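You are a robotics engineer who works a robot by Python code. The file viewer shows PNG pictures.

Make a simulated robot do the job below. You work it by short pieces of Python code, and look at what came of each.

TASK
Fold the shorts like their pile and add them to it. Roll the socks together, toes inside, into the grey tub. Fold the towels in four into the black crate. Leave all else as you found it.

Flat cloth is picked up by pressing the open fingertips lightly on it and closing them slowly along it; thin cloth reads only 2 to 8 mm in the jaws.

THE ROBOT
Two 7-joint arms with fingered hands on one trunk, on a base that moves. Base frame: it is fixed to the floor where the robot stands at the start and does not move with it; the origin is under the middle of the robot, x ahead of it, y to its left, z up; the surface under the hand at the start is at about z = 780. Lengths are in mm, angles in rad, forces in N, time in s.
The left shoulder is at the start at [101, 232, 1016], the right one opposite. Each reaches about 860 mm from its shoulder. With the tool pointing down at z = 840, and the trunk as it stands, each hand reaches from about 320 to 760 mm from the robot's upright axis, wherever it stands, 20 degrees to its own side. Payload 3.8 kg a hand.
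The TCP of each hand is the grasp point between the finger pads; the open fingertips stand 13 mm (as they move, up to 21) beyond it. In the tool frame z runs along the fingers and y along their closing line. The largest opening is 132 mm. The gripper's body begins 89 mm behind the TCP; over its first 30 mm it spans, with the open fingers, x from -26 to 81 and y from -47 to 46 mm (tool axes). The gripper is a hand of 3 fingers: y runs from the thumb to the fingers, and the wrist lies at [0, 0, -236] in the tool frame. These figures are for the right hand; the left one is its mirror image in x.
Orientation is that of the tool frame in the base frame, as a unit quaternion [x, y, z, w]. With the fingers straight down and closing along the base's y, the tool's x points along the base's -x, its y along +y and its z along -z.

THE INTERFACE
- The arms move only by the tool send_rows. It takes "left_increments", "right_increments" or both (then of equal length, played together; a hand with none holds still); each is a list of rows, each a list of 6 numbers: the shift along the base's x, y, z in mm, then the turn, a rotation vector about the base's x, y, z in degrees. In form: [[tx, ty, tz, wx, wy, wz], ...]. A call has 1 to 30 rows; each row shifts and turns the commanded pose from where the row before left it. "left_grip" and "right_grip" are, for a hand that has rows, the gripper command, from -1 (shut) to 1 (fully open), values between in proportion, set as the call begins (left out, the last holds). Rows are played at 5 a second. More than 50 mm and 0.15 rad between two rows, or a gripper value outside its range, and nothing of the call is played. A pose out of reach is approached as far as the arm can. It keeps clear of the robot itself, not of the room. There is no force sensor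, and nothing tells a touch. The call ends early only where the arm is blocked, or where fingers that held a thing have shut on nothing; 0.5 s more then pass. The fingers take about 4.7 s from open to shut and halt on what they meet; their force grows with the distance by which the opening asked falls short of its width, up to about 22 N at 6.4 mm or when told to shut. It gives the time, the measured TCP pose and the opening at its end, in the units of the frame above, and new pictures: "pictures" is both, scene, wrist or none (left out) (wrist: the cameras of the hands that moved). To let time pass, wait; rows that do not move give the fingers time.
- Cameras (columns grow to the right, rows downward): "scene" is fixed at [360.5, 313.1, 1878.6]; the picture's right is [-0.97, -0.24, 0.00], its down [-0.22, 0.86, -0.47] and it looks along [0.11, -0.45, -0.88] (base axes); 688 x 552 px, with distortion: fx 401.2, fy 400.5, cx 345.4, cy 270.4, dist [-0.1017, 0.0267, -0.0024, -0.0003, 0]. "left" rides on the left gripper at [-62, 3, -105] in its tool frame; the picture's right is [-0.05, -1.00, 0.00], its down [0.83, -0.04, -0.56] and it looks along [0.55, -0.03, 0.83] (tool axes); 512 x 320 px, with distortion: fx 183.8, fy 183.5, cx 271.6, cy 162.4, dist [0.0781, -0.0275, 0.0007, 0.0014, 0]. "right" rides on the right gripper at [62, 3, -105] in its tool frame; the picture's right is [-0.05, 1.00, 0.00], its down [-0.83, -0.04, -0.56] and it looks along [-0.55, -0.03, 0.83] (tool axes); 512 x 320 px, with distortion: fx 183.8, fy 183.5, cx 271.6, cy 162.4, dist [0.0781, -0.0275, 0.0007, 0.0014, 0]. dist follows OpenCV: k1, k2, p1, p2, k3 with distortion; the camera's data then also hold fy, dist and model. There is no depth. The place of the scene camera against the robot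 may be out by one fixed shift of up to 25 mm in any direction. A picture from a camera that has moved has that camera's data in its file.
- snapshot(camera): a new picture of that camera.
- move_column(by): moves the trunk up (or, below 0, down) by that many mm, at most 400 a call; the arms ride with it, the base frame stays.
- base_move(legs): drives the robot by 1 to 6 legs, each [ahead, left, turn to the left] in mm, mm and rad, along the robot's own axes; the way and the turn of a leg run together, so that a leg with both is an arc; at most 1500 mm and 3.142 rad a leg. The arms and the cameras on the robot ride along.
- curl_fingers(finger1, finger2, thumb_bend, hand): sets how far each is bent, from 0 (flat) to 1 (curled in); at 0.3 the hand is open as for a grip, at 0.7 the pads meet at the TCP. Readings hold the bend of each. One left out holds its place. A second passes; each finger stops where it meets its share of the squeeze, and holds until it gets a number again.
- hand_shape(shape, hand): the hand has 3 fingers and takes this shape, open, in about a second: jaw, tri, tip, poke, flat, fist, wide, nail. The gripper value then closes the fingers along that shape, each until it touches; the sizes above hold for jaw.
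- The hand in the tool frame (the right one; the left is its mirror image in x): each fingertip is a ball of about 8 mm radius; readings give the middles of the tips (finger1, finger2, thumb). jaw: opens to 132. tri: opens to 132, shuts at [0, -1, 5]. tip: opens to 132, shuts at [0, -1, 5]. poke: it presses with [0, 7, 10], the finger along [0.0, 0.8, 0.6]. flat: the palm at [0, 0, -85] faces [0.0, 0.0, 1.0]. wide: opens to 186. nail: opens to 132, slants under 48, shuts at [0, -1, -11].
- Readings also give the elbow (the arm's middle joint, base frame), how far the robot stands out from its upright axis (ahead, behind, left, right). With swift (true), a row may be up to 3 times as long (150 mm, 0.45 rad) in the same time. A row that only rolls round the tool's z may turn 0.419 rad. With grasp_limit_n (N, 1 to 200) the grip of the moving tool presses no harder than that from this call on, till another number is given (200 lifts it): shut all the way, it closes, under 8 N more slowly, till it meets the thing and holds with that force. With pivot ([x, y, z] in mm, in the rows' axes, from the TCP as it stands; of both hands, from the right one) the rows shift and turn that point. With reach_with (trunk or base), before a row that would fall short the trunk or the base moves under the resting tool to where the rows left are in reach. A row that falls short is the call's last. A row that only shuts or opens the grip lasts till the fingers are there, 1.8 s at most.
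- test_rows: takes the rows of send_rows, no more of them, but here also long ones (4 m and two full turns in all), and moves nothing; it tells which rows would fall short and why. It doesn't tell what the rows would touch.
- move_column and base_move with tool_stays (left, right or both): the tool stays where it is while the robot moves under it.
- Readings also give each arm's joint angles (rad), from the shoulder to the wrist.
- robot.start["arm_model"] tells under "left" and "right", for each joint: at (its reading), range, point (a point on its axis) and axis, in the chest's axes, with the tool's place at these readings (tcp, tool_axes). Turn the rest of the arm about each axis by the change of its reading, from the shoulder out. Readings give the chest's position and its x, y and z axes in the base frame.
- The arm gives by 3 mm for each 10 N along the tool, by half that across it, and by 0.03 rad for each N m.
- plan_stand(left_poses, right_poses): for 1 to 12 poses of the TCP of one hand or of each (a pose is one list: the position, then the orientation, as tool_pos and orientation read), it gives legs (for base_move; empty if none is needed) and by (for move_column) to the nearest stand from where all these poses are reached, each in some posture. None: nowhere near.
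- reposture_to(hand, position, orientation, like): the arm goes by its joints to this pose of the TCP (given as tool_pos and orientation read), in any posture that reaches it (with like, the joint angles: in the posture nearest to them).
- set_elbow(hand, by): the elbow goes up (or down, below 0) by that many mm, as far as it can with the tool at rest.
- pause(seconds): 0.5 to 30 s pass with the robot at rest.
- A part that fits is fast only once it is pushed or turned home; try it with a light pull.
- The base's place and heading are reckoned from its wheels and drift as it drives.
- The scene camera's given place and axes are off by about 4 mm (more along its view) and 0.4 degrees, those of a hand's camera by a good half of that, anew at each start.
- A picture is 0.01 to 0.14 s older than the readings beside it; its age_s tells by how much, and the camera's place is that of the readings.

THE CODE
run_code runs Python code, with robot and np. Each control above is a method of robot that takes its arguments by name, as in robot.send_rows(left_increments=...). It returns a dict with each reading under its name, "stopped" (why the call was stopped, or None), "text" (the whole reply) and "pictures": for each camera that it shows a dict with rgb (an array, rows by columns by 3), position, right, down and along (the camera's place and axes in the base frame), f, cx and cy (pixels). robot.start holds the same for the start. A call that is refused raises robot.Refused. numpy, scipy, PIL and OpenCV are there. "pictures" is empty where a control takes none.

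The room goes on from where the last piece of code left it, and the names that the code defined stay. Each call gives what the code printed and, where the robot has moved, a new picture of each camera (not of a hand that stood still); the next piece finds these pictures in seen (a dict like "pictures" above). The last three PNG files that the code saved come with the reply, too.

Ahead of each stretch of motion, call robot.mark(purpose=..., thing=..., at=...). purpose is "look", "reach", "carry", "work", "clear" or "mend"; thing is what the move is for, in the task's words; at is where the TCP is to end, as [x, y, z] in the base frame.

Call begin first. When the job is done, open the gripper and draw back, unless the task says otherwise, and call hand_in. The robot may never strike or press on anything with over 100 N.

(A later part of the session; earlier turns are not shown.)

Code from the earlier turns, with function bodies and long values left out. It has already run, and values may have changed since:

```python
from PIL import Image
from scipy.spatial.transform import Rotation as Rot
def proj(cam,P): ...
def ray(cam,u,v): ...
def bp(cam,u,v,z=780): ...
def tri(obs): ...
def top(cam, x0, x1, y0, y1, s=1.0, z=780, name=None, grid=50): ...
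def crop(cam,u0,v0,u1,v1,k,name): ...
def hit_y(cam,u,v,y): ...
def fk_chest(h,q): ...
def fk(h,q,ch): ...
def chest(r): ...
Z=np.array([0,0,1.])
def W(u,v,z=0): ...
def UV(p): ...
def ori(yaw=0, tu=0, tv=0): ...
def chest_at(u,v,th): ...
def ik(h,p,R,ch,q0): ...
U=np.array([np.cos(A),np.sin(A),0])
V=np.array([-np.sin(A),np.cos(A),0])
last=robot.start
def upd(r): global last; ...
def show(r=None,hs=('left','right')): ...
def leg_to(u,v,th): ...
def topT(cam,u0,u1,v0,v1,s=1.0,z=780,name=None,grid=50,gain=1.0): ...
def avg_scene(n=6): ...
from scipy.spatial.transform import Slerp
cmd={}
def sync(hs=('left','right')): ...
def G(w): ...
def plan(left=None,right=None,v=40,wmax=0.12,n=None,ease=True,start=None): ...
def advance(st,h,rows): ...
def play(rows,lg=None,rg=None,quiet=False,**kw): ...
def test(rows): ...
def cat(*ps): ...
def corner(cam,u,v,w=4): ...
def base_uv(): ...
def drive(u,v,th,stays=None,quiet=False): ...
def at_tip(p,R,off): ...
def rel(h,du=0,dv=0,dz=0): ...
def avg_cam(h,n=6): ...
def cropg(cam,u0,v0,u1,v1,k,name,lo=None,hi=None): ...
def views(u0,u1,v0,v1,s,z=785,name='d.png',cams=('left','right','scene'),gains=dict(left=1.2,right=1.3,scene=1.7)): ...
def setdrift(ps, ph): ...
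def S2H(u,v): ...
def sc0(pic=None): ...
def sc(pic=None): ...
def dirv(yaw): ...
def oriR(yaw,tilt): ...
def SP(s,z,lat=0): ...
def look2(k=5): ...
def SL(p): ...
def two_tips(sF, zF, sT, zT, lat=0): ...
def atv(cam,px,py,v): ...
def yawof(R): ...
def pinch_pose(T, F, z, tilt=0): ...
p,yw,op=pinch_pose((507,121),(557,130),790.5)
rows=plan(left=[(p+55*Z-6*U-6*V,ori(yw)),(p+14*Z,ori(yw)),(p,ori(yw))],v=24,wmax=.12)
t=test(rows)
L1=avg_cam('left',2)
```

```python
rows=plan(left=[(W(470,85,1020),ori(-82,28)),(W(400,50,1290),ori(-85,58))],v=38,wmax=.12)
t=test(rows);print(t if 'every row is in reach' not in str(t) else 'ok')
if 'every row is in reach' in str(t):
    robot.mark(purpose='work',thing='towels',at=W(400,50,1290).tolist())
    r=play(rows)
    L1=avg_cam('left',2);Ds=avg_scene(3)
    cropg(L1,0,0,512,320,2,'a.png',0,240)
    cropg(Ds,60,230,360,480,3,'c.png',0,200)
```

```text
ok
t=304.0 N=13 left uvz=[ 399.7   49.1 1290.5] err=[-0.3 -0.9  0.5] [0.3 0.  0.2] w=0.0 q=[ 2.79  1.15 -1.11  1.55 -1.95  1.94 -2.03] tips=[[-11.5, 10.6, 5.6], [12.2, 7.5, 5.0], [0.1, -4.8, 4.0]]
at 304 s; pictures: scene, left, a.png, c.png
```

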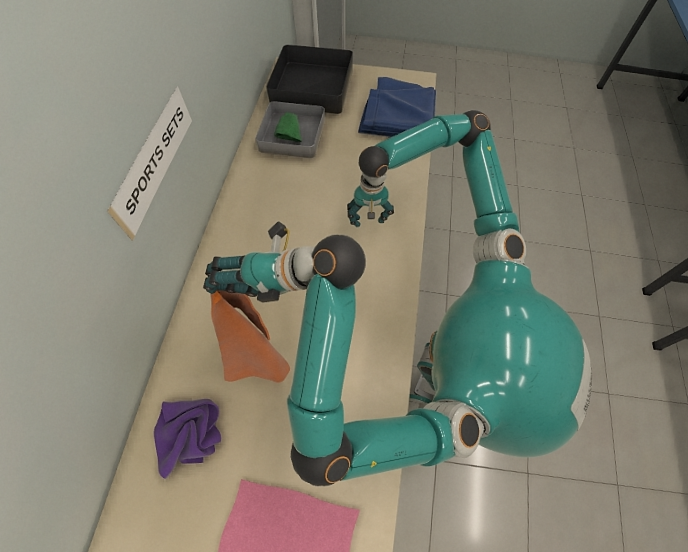

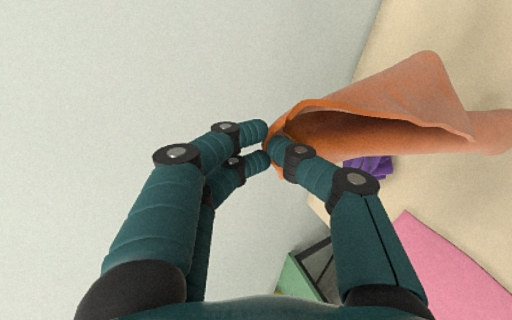

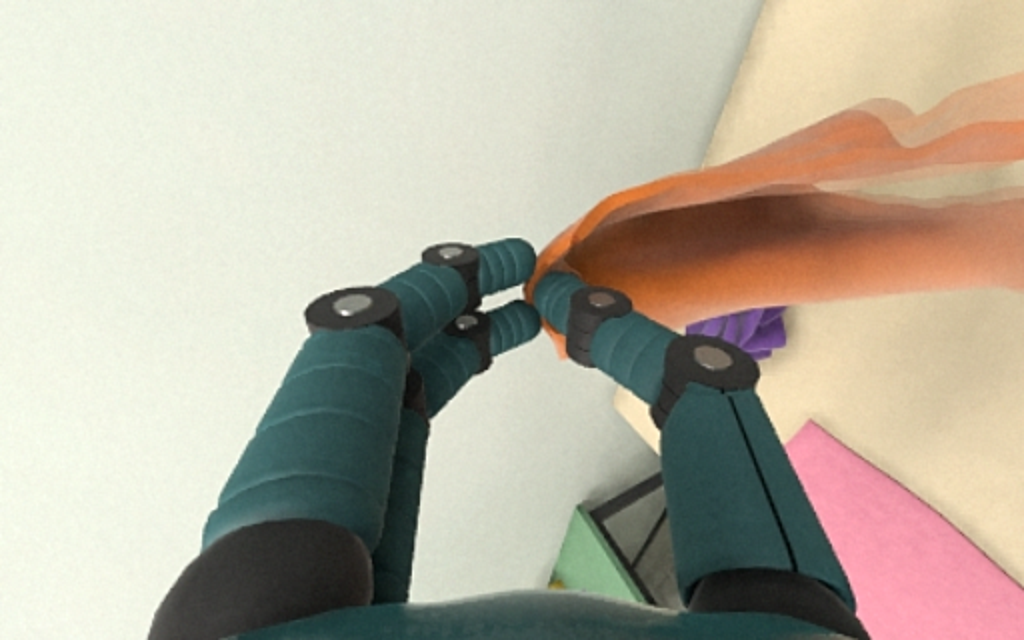

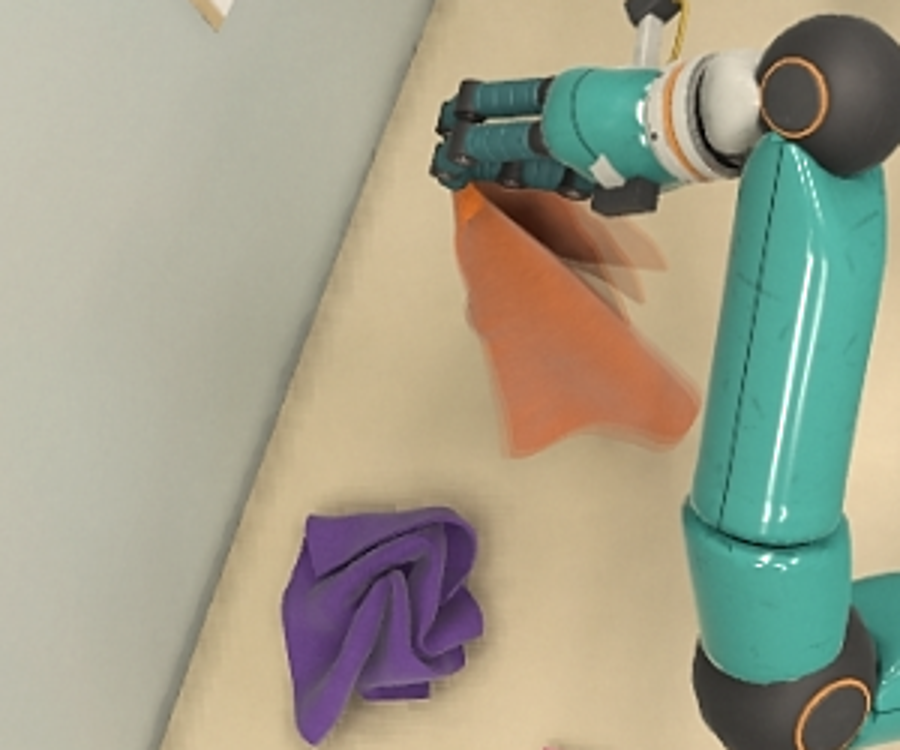

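```python
r=upd(robot.pause(seconds=1.5))
L1=robot.snapshot(camera='left')['pictures']['left'];Ds=sc()
cropg(L1,200,0,512,220,3,'a.png',0,240)
cropg(Ds,170,230,330,410,6,'c.png',0,200)
```

```text
at 310 s; pictures: scene, a.png, c.png
```

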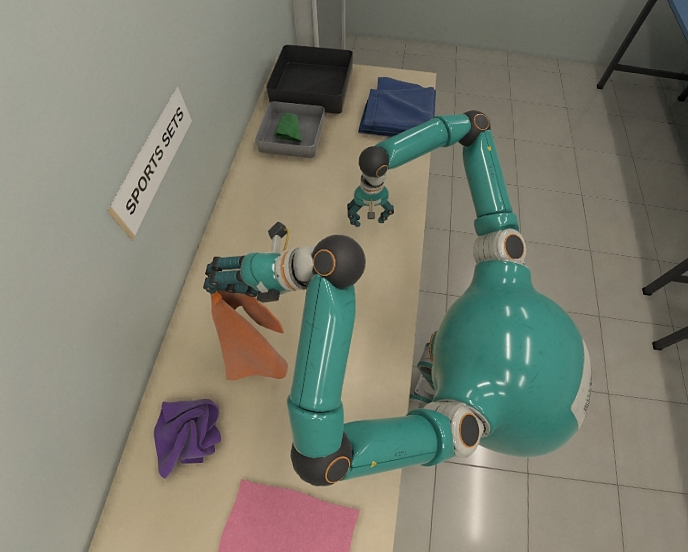

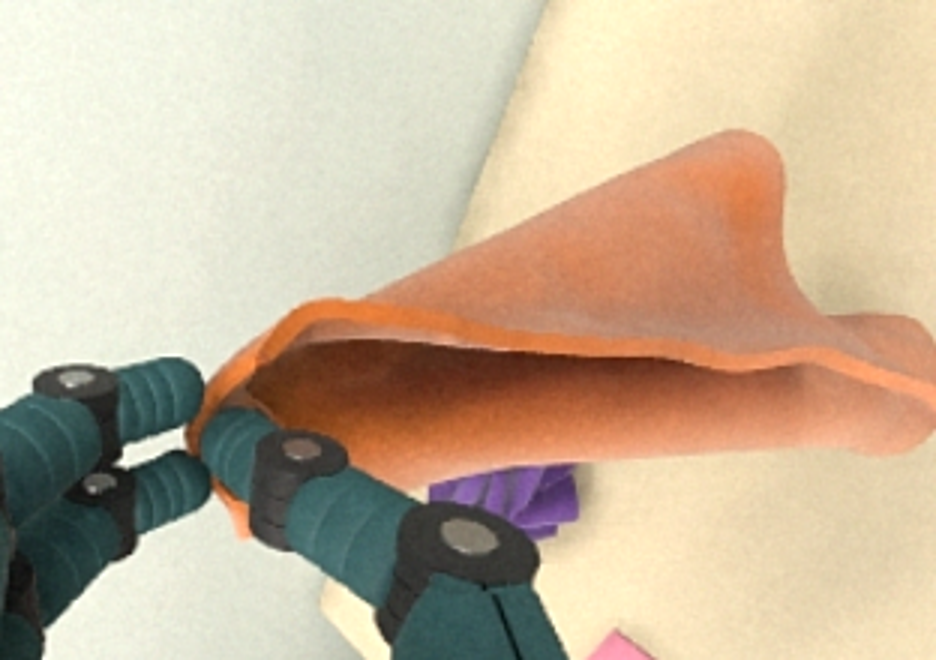

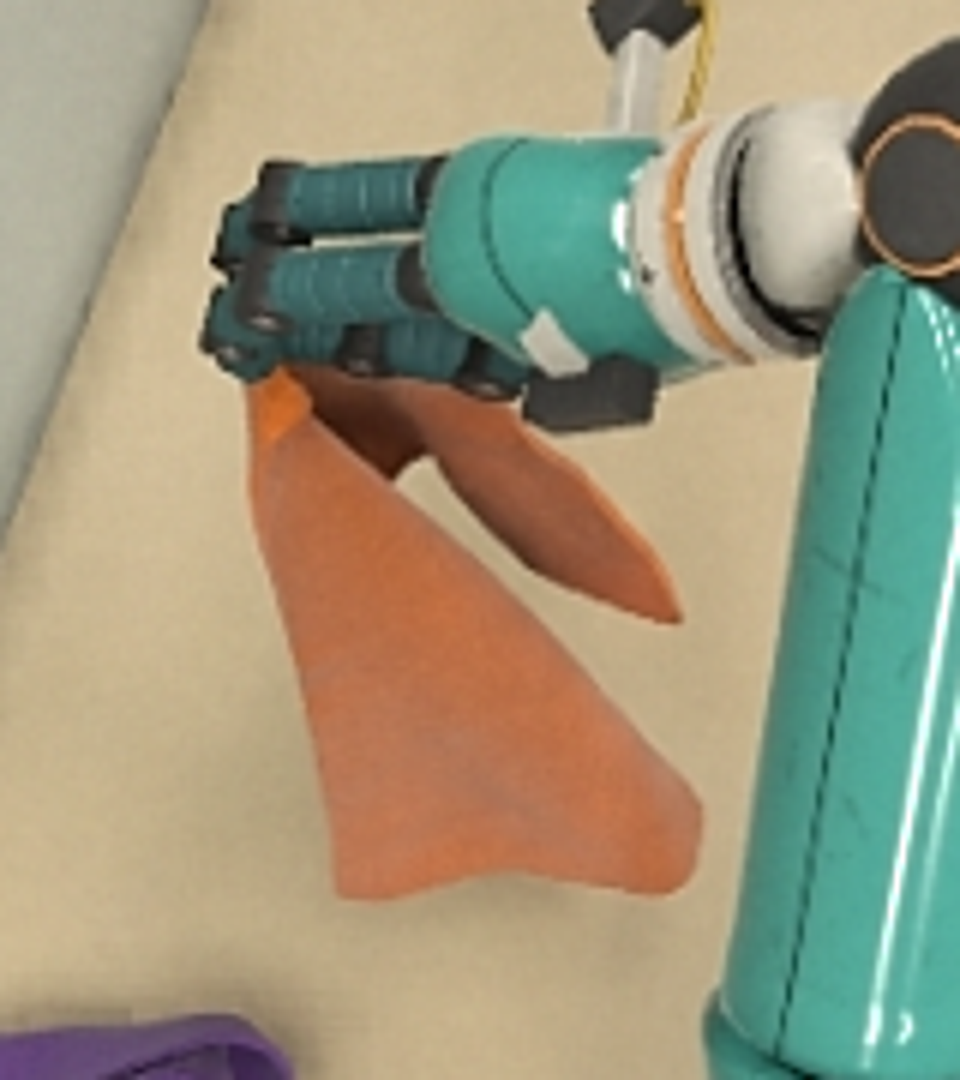

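```python
for px in [(512,133),(530,140),(550,147)]:
    p,e=tri([(Ds,283.7,333.7),(L1,*px)]);print(px,UV(p).round(0),e,np.linalg.norm(p-cmd['left'][0]).round(0))
for z in (900,950,1000,1050):
    p=bp(Ds,283.7,333.7,z);print(z,UV(p).round(0),proj(L1,p).round(0),np.linalg.norm(p-cmd['left'][0]).round(0))
print('tcp in scene',proj(Ds,np.array(last['left_tool_pos'])).round(1))
print(np.round(UV(last['right_tool_pos'])),last['right_joint angles'])
```

```text
(512, 133) [ 332.   38. 1038.] [3.6, 3.6] 261.0
(530, 140) [ 324.   39. 1048.] [2.9, 2.9] 254.0
(550, 147) [ 316.   40. 1060.] [9.3, 9.3] 246.0
900 [357.  -7. 900.] [538.  83.] 396.0
950 [347.   9. 950.] [534.  98.] 347.0
1000 [ 337.   25. 1000.] [528. 117.] 298.0
1050 [ 326.   41. 1050.] [520. 140.] 251.0
tcp in scene [219.1 284.9]
[ 176. -364.  940.] [2.625, 1.506, -1.693, 1.976, 2.028, -1.613, 0.56]
at 310 s; pictures: none, as the robot has not moved
```

```python
def frame(z,y):
    z=np.array(z,float);y=np.array(y,float)
    z=z[0]*U+z[1]*V+z[2]*Z;y=y[0]*U+y[1]*V+y[2]*Z
    z/=np.linalg.norm(z);y-=z*(y@z);y/=np.linalg.norm(y)
    return Rot.from_matrix(np.c_[np.cross(y,z),y,z])
Rh=frame((1,0,-.05),(0,-1,0))
Rm=Slerp([0,1],Rot.concatenate([cmd['right'][1],Rh]))(.6)
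rows=plan(right=[(W(240,-170,1000),Rm),(W(262,15,1058),Rh)],v=40,wmax=.14)
t=test(rows);print(t if 'every row is in reach' not in str(t) else 'ok')
if 'every row is in reach' in str(t):
    robot.mark(purpose='reach',thing='towels',at=W(345,30,1062).tolist())
    r=play(rows,rg=64)
    R1=robot.snapshot(camera='right')['pictures']['right'];L1=robot.snapshot(camera='left')['pictures']['left'];Ds=sc()
    cropg(R1,0,0,512,320,2,'a.png',0,220)
    cropg(Ds,170,230,330,410,6,'c.png',0,200)
```

```text
{'stopped': None, 'text': 'right hand would fall short: row 15, 16, 17 (row 15: joint 6, 7 at its end (1 is at the shoulder); short by 3.0 mm and 0.017 rad; another posture of the arm reaches the last pose; with reach_with the robot looks for a place from which the rows are in reach)\nright fingertips at the last pose, as now bent (base frame): [[528.0, 3.0, 1069.0], [527.0, 3.0, 1045.0], [521.0, 70.0, 1057.0]]', 'right hand would fall short': 'row 15, 16, 17 (row 15: joint 6, 7 at its end (1 is at the shoulder); short by 3.0 mm and 0.017 rad; another posture of the arm reaches the last pose; with reach_with the robot looks for a place from which the rows are in reach)', 'right fingertips at the last pose, as now bent (base frame)': [[528.0, 3.0, 1069.0], [527.0, 3.0, 1045.0], [521.0, 70.0, 1057.0]], 'pictures': {}}
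at 313 s; pictures: scene
```

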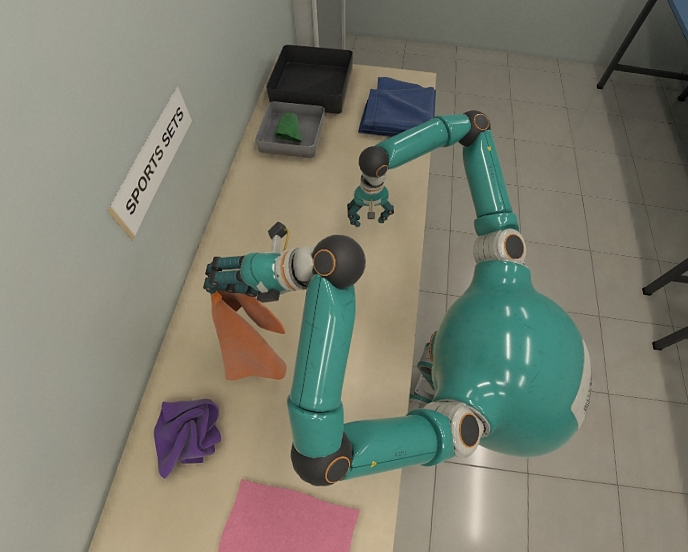

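```python
def ok(rows):
    t=test(rows);return 'ok' if 'every row is in reach' in str(t) else t['text'].split('\n')[0][:170]
ch=chest_at(*base_uv())
q0=np.array(last['right_joint angles'])
for (cu,cv) in [(345,32),(370,-110)]:
  for az in (-15,0,20):
    for el in (0,25,45):
        a,e=np.radians([az,el]);zd=np.array([np.cos(a)*np.cos(e),np.sin(a)*np.cos(e),-np.sin(e)])
        Rh=frame(zd,(np.sin(a),-np.cos(a),0))
        pg=W(cu,cv,1062);pp=pg-75*Rh.apply([0,0,1])
        Rm=Slerp([0,1],Rot.concatenate([cmd['right'][1],Rh]))(.6)
        rows=plan(right=[((cmd['right'][0]*.4+pp*.6),Rm),(pp,Rh),(pg,Rh)],v=40,wmax=.14)
        print(cu,cv,az,el,ok(rows))
```

```text
345 32 -15 0 right hand would fall short: row 15, 16, 17, 18 (row 15: joint 6, 7 at its end (1 is at the shoulder); short by 25.0 mm and 0.105 rad; another posture of the arm reaches 
345 32 -15 25 right hand would fall short: row 14, 15, 16 (row 14: joint 6, 7 at its end (1 is at the shoulder); short by 11.0 mm and 0.052 rad; another posture of the arm reaches the 
345 32 -15 45 right hand would fall short: row 16 (row 16: joint 6, 7 at its end (1 is at the shoulder); short by 10.0 mm and 0.087 rad; another posture of the arm reaches the last pos
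345 32 0 0 right hand would fall short: row 15, 16 (row 15: joint 6, 7 at its end (1 is at the shoulder); short by 4.0 mm and 0.035 rad; another posture of the arm reaches the last 
345 32 0 25 right hand would fall short: row 15 (row 15: joint 6, 7 at its end (1 is at the shoulder); short by 3.0 mm and 0.035 rad; another posture of the arm reaches the last pose
345 32 0 45 ok
345 32 20 0 ok
345 32 20 25 ok
345 32 20 45 ok
370 -110 -15 0 right hand would fall short: row 13, 17, 18 (row 13: joint 4, 6 at its end (1 is at the shoulder); short by 10.0 mm and 0.07 rad; another posture of the arm reaches the l
370 -110 -15 25 right hand would fall short: row 15, 16 (row 15: joint 6, 7 at its end (1 is at the shoulder); short by 3.0 mm and 0.035 rad; another posture of the arm reaches the last 
370 -110 -15 45 ok
370 -110 0 0 right hand would fall short: row 13, 14 (row 13: joint 4, 6 at its end (1 is at the shoulder); short by 24.0 mm and 0.14 rad; another posture of the arm reaches the last 
370 -110 0 25 ok
370 -110 0 45 ok
370 -110 20 0 ok
370 -110 20 25 ok
370 -110 20 45 ok
at 313 s; pictures: scene
```

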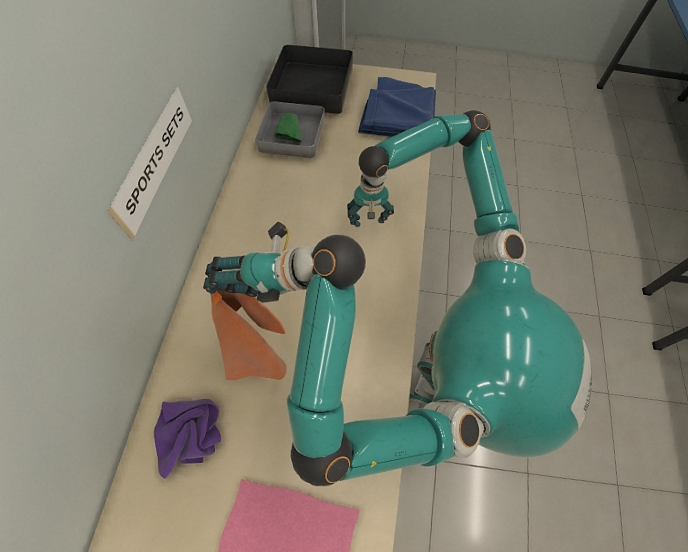

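```python
def hz(az,el):
    a,e=np.radians([az,el]);zd=np.array([np.cos(a)*np.cos(e),np.sin(a)*np.cos(e),-np.sin(e)])
    return frame(zd,(np.sin(a),-np.cos(a),0))
Rh=hz(15,20);pg=W(345,32,1062);pp=pg-80*Rh.apply([0,0,1])
Rm=Slerp([0,1],Rot.concatenate([cmd['right'][1],Rh]))(.6)
rows=plan(right=[((cmd['right'][0]*.4+pp*.6),Rm),(pp,Rh)],v=40,wmax=.14)
print(ok(rows))
if ok(rows)=='ok':
    robot.mark(purpose='reach',thing='towels',at=pg.tolist())
    r=play(rows,rg=64)
    R1=robot.snapshot(camera='right')['pictures']['right'];L1=robot.snapshot(camera='left')['pictures']['left'];Ds=sc()
    cropg(R1,0,0,512,320,2,'a.png',0,220)
    cropg(Ds,170,230,330,410,6,'c.png',0,200)
```

```text
ok
t=316.2 N=15 right uvz=[ 272.2   11.3 1089.2] err=[-0.1 -1.2 -0.2] [0.1 0.2 0. ] w=63.8 q=[ 2.35  0.54 -0.96  2.15  0.76 -1.74  3.  ] tips=[[11.5, 39.6, 4.8], [-13.6, 40.1, 4.7], [0.1, -41.2, 2.9]]
at 316 s; pictures: scene, right, a.png, c.png
```

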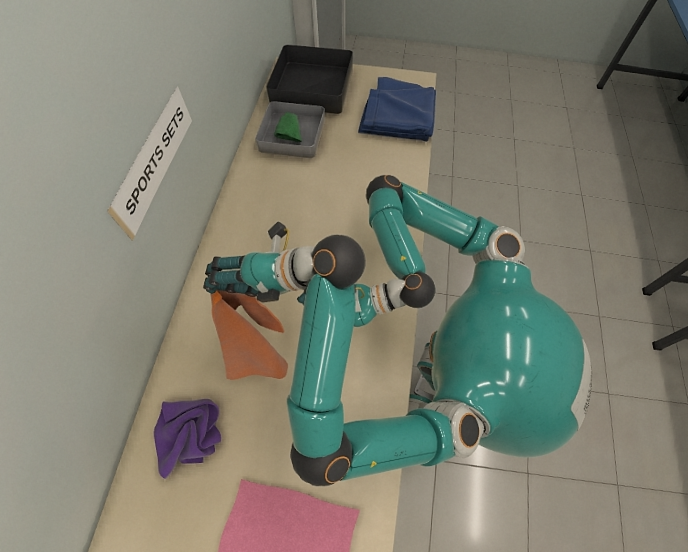

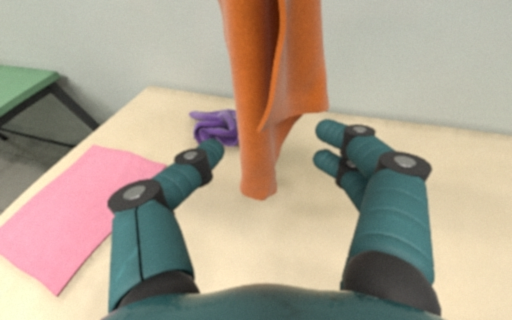

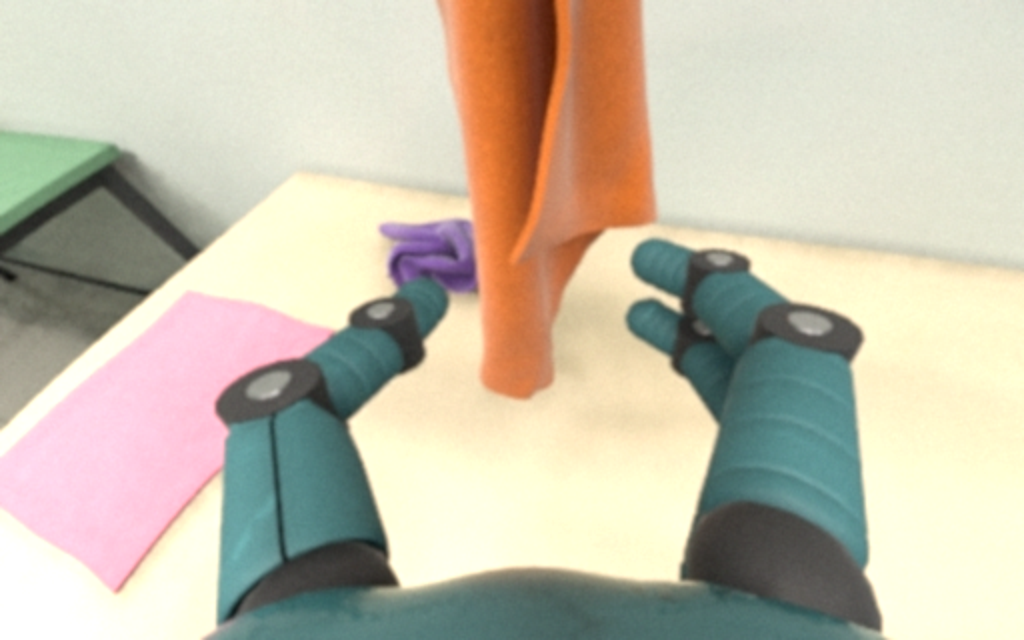

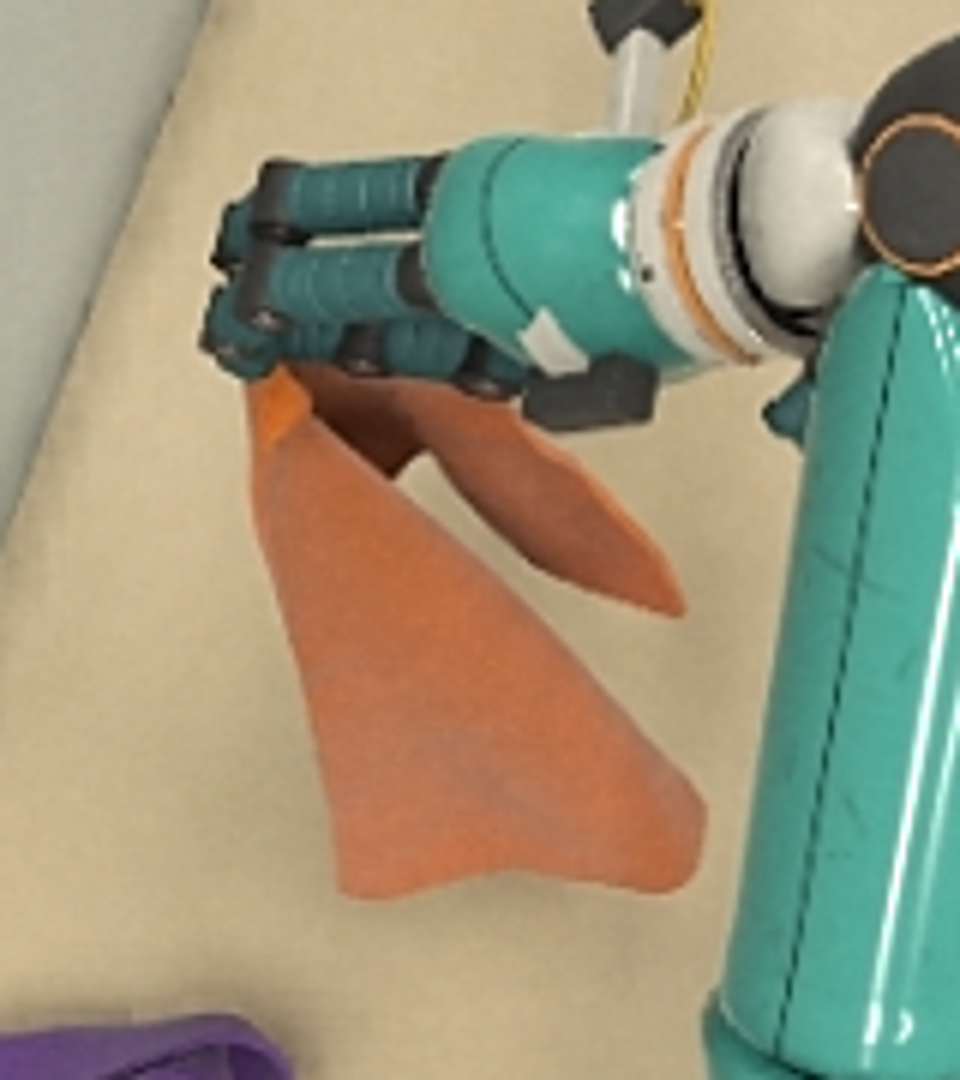

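```python
c,e=tri([(Ds,284.0,332.6),(R1,257.8,131.2)]);print(UV(c).round(1),e,np.linalg.norm(c-np.array(last['left_tool_pos'])))
b,e=tri([(Ds,284,378),(R1,258,197)]);print('bottom',UV(b).round(1),e,np.linalg.norm(b-np.array(last['left_tool_pos'])))
# corner in the tool frame
Rr=Rot.from_quat(last['right_orientation']);pr=np.array(last['right_tool_pos'])
print(Rr.inv().apply(c-pr).round(1))
# edge points
for s in [(279.5,320),(265,307)]:
    best=min(((tri([(Ds,*s),(R1,x,y)])) for x,y in zip(np.interp(np.arange(0,131,2),[0,40,60,90,110,131],[281,280,275,270,266,258]),np.arange(0,131,2))),key=lambda a:a[1][0])
    print(UV(best[0]).round(1),best[1],Rr.inv().apply(best[0]-pr).round(1))
cropg(R1,200,0,360,220,5,'a.png',0,220)
```

```text
[ 325.    39.8 1053.3] [0.7, 0.7] 248.42745927272125
bottom [356.6  82.6 805.9] [6.4, 6.4] 487.2863467019239
[-13.6 -13.7  67.1]
[ 331.7   26.8 1095.2] [0.0, 0.0] [26.8  0.5 55.6]
[ 354.7   21.9 1144.8] [0.5, 0.5] [80.6 11.1 58.1]
at 316 s; pictures: a.png
```

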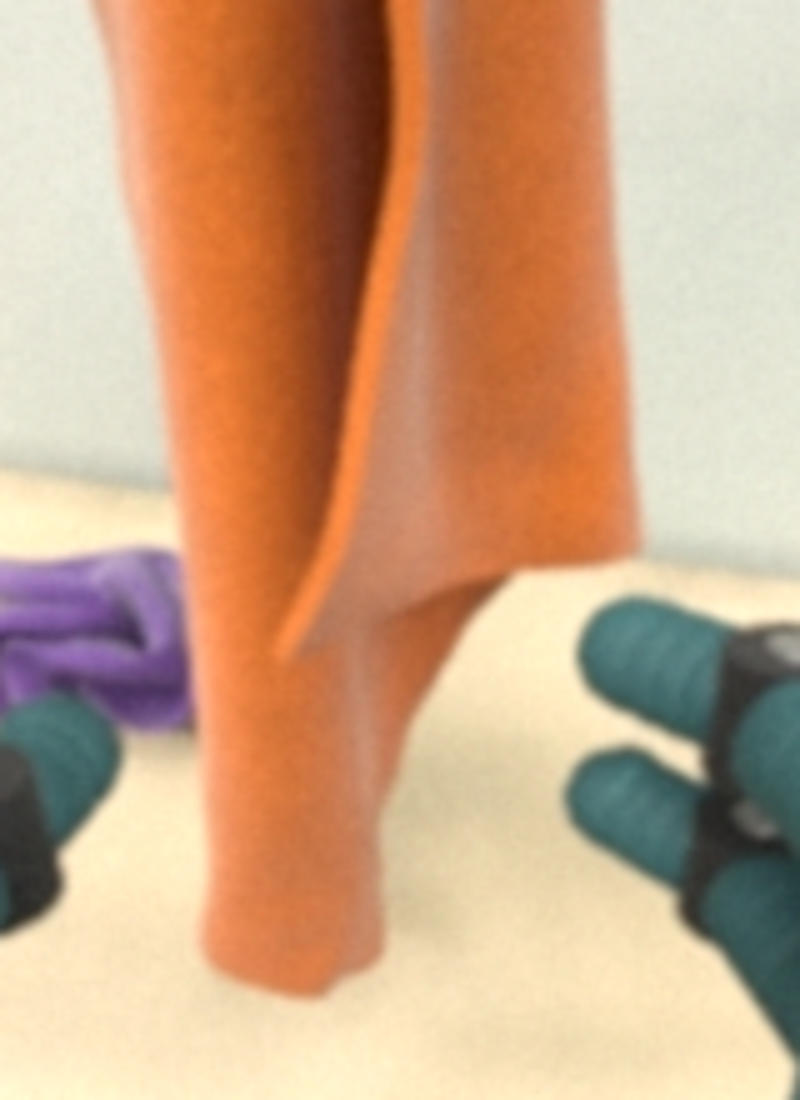

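```python
Rr=cmd['right'][1];pg=pr+Rr.apply([9,-3,78])
rows=plan(right=[(pg,Rr)],v=18);print(ok(rows))
r=play(rows,rg=44)
R2=robot.snapshot(camera='right')['pictures']['right'];Ds2=sc()
cropg(R2,150,0,400,250,4,'a.png',0,220)
cropg(Ds2,220,270,330,380,8,'c.png',0,200)
```

```text
ok
t=318.5 N=6 right uvz=[ 346.    32.7 1069.9] err=[ 0.8 -1.3 -1.1] [-0.1 -0.   0.1] w=43.1 q=[ 2.18  0.41 -0.91  1.92  0.55 -1.64  2.77] tips=[[12.0, 30.2, 4.7], [-11.7, 30.6, 5.5], [-0.6, -30.9, 4.0]]
at 319 s; pictures: scene, right, a.png, c.png
```

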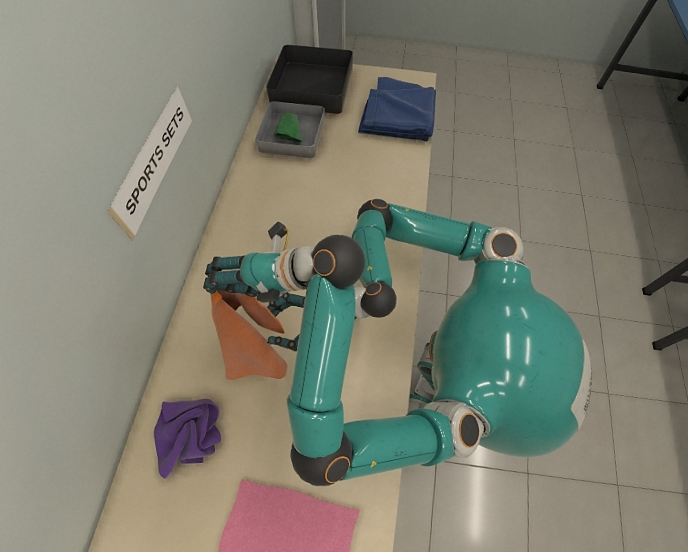

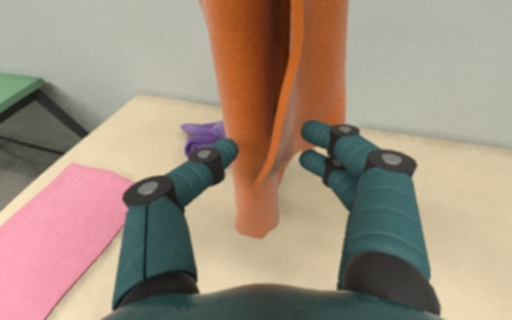

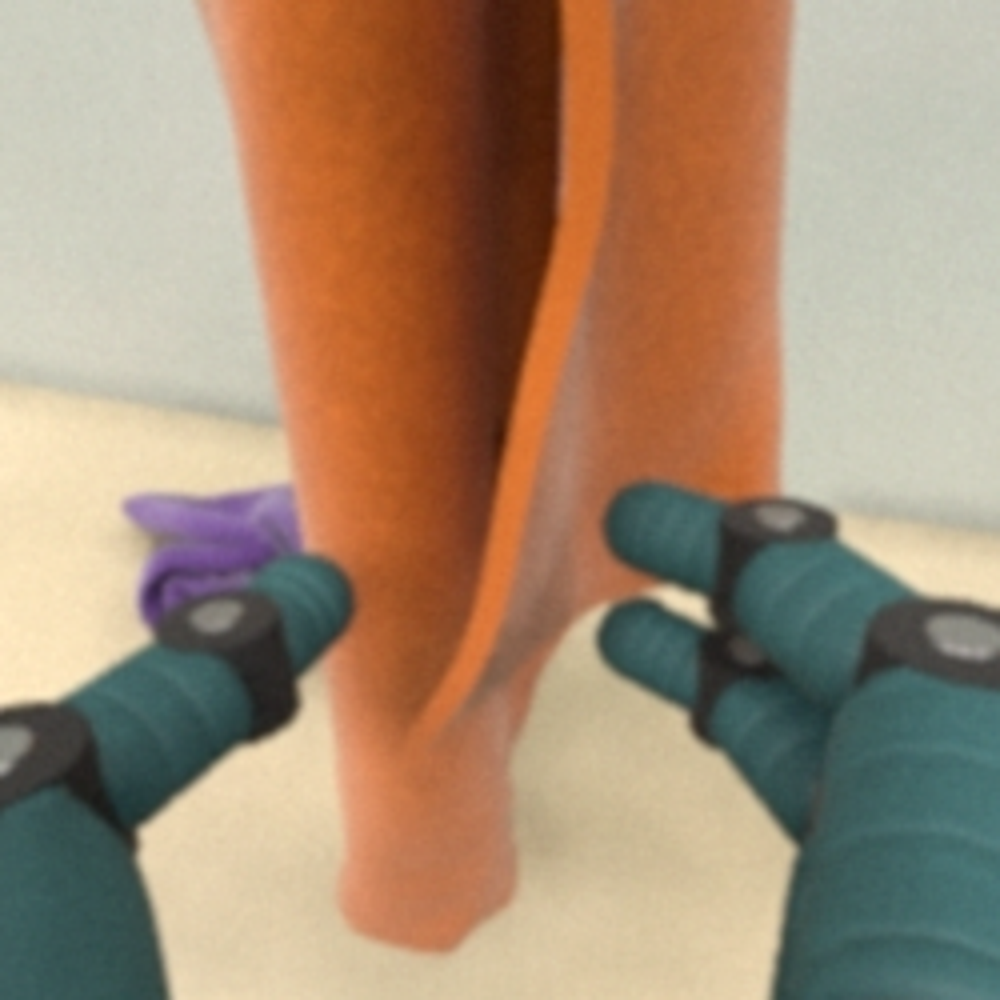

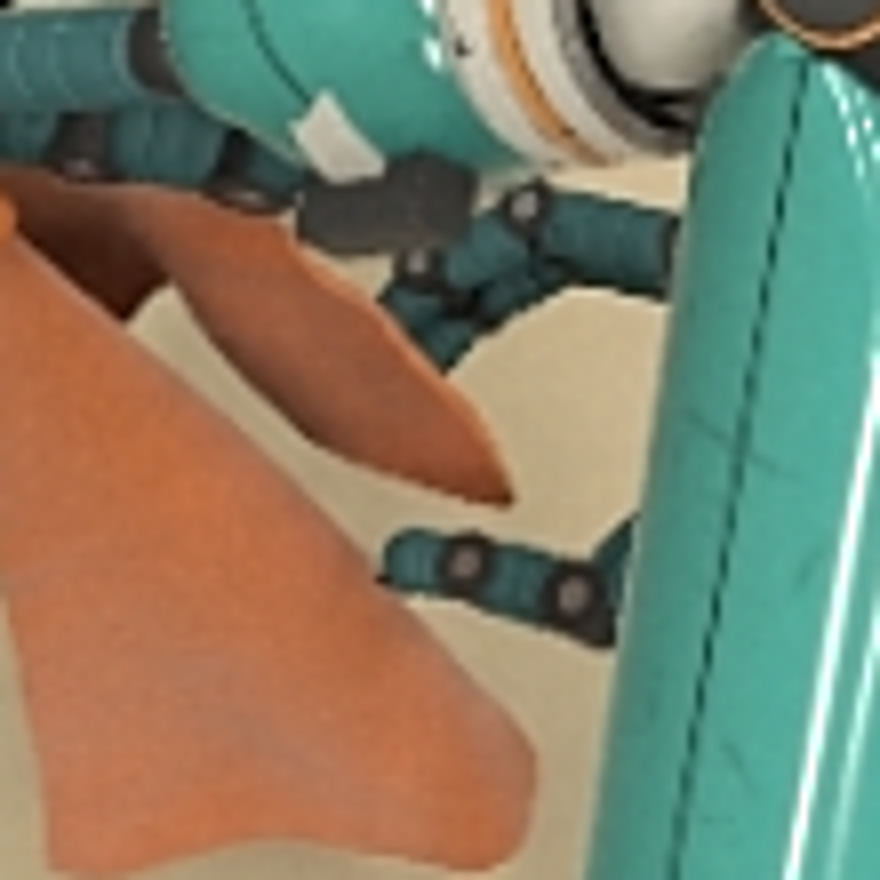

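```python
Rr=Rot.from_quat(last['right_orientation']);pr=np.array(last['right_tool_pos'])
c,e=tri([(R1,257.8,131.2),(R2,254.0,186)]);print(UV(c).round(1),e,Rr.inv().apply(c-pr).round(1))
c,e=tri([(Ds2,284.0,332.8),(R2,254.0,186)]);print(UV(c).round(1),e,Rr.inv().apply(c-pr).round(1))
th=pr+Rr.apply([-.6,-30.9,4]);print(proj(Ds2,th).round(1),'seen',220+410/8,270+560/8)
```

```text
[ 331.9   43.5 1045.5] [0.2, 0.2] [-26.6 -14.2  -1.8]
[ 325.2   40.6 1057.2] [0.7, 0.7] [-18.1 -13.  -12.6]
[273.4 340.1] seen 271.25 340.0
at 319 s; pictures: none, as the robot has not moved
```

```python
Rr=cmd['right'][1]
rows=cat(plan(right=[(cmd['right'][0]+Rr.apply([-2,1,7]),Rr)],n=2,ease=False),{'right':np.zeros((7,6))})
r=play(rows,rg=0,grasp_limit_n=200)
R2=robot.snapshot(camera='right')['pictures']['right'];Ds2=sc()
cropg(R2,150,0,400,250,4,'a.png',0,220)
```

```text
t=320.9 N=9 right uvz=[ 350.9   33.6 1066.7] err=[-0.3 -1.  -0. ] [-0.  -0.2  0.1] w=0.0 q=[ 2.17  0.41 -0.92  1.91  0.53 -1.62  2.77] tips=[[11.9, 6.3, 6.1], [-11.6, 4.7, 6.9], [0.1, -9.5, 5.9]]
at 321 s; pictures: scene, right, a.png
```

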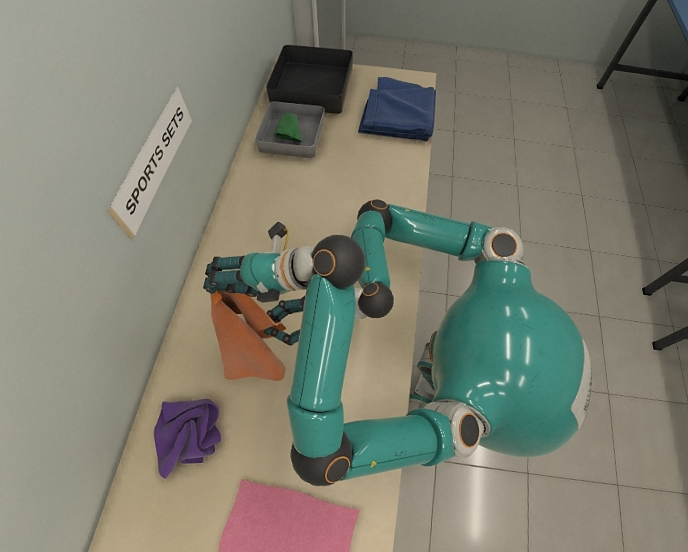

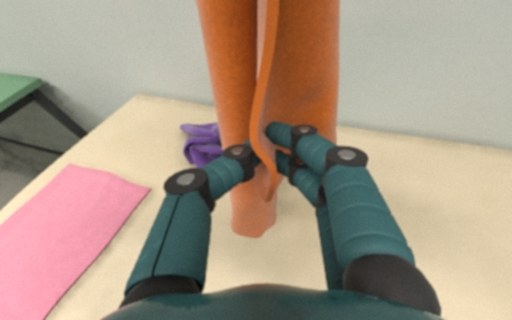

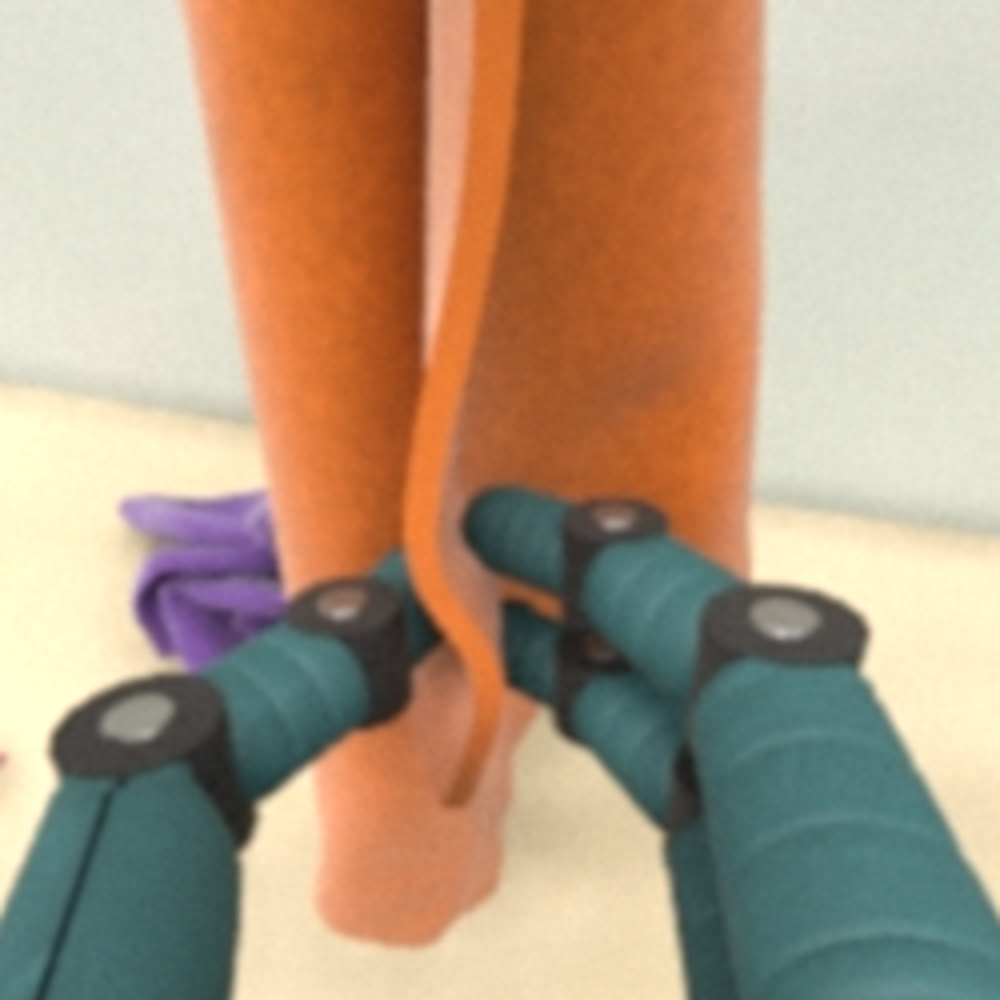

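```python
def arc2(pL1,RL1,pR1,RR1,n=4,sag=8):
    pL0,RL0=cmd['left'];pR0,RR0=cmd['right']
    d0=pR0-pL0;d1=pR1-pL1;l0,l1=np.linalg.norm(d0),np.linalg.norm(d1)
    ax=np.cross(d0,d1);ang=np.arctan2(np.linalg.norm(ax),d0@d1);ax/=max(np.linalg.norm(ax),1e-9)
    Lk=[];Rk=[]
    for t in np.linspace(0,1,n+1)[1:]:
        pl=pL0+(pL1-pL0)*t;d=Rot.from_rotvec(ax*ang*t).apply(d0)/l0*(l0+(l1-l0)*t-sag*np.sin(np.pi*t))
        Lk.append((pl,Slerp([0,1],Rot.concatenate([RL0,RL1]))(t)));Rk.append((pl+d,Slerp([0,1],Rot.concatenate([RR0,RR1]))(t)))
    return Lk,Rk
def pair(u,v,z,hd,sep,tilt,toe):
    # both hands, fingers far / thumbs near; hd: heading of the pair (deg), toe: toe-in
    e=np.array([-np.sin(np.radians(hd)),np.cos(np.radians(hd))])
    a=np.array([u,v])+e*sep/2;b=np.array([u,v])-e*sep/2
    return (W(a[0],a[1],z),oriR(-90+hd-toe,tilt)),(W(b[0],b[1],z),oriR(-90+hd+toe,tilt))
PL,PR=pair(360,-100,1265,-15,228,55,15)
Lk,Rk=arc2(*PL,*PR)
rows=plan(left=Lk,right=Rk,v=26,wmax=.11);print(ok(rows),len(rows['left']))
if ok(rows)=='ok':
    robot.mark(purpose='work',thing='towels',at=PR[0].tolist())
    r=play(rows)
    r=upd(robot.pause(seconds=1.0))
    R2=robot.snapshot(camera='right')['pictures']['right'];L2=robot.snapshot(camera='left')['pictures']['left'];Ds2=sc()
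    Image.fromarray(np.hstack([L2['rgb'],R2['rgb']])).resize((1536,480),Image.BICUBIC).save('a.png')
    cropg(Ds2,170,130,400,400,4,'c.png',0,200)
```

```text
ok 16
t=325.8 N=16 left uvz=[ 389.9   10.  1265.5] err=[ 0.4 -0.1  0.5] [ 0.3 -0.1  0.2] w=0.0 q=[ 2.62  1.27 -0.94  1.61 -1.66  1.66 -2.44] tips=[[-11.5, 10.6, 5.6], [11.8, 7.7, 5.3], [0.1, -4.8, 4.0]]
t=325.8 N=16 right uvz=[ 329.9 -211.  1264.9] err=[-0.6 -0.9 -0.1] [-0.2  0.2  0.2] w=0.0 q=[ 2.62  0.93 -0.84  1.52  1.29 -1.77  0.86] tips=[[12.2, 4.3, 4.8], [-11.7, 4.5, 6.3], [0.3, -7.1, 5.6]]
at 327 s; pictures: scene, right, left, a.png, c.png
```

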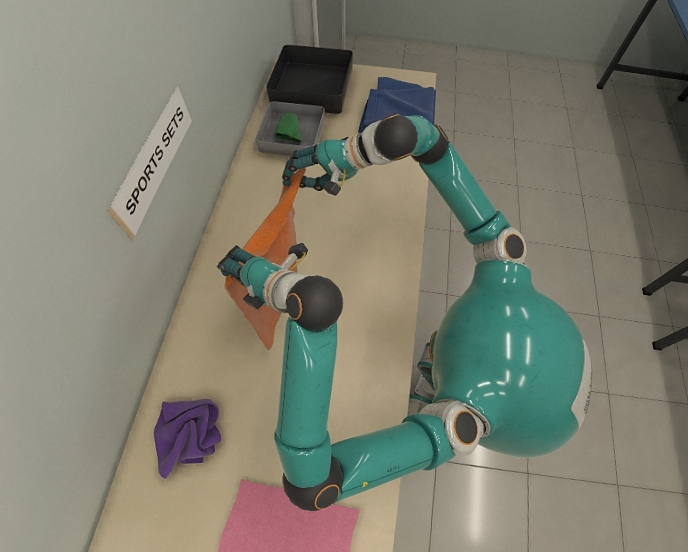

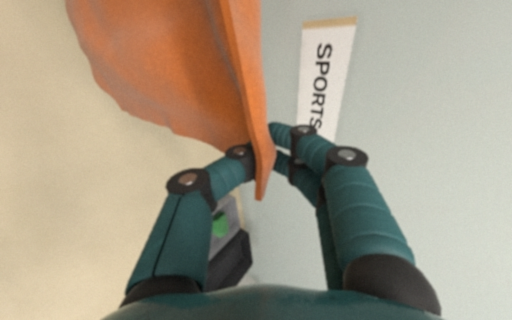

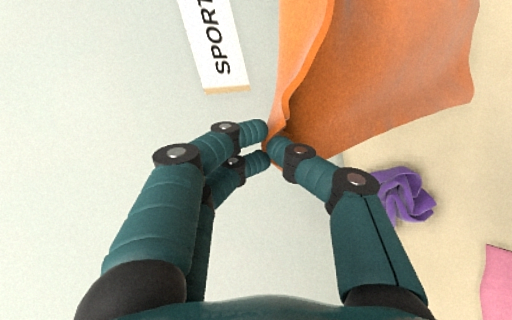

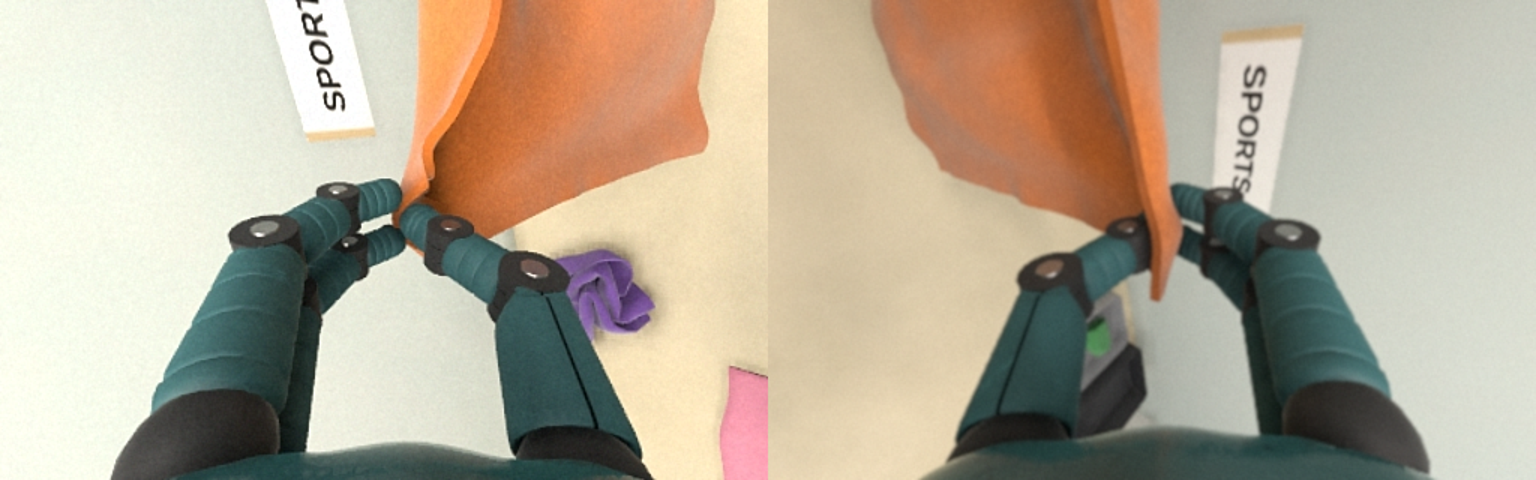

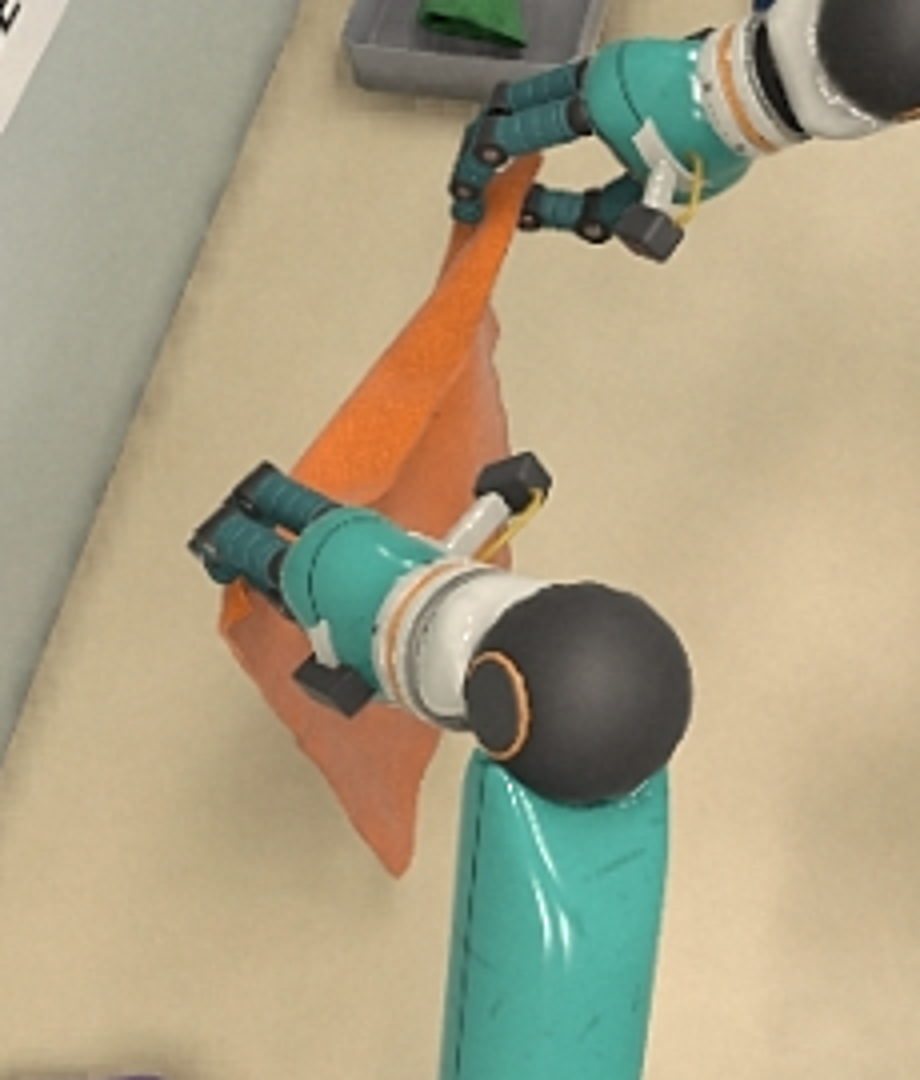

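```python
bl,e=tri([(Ds2,270,349.5),(L2,472,100)]);print(UV(bl).round(0),e)
for q in [(116,113),(96,87)]:
    br,e=tri([(Ds2,293.5,208),(R2,*q)]);print(UV(br).round(0),e)
L2=avg_cam('left',3);R2=avg_cam('right',3)
cropg(L2,220,0,400,200,5,'a.png',0,240);cropg(R2,40,0,330,220,4,'b.png',0,200)
cropg(avg_scene(3),210,150,320,360,5,'c.png',0,200)
```

```text
[392.  28. 859.] [0.7, 0.7]
[ 306. -181. 1199.] [25.3, 25.3]
[ 298. -163. 1226.] [26.2, 26.2]
at 329 s; pictures: a.png, b.png, c.png
```

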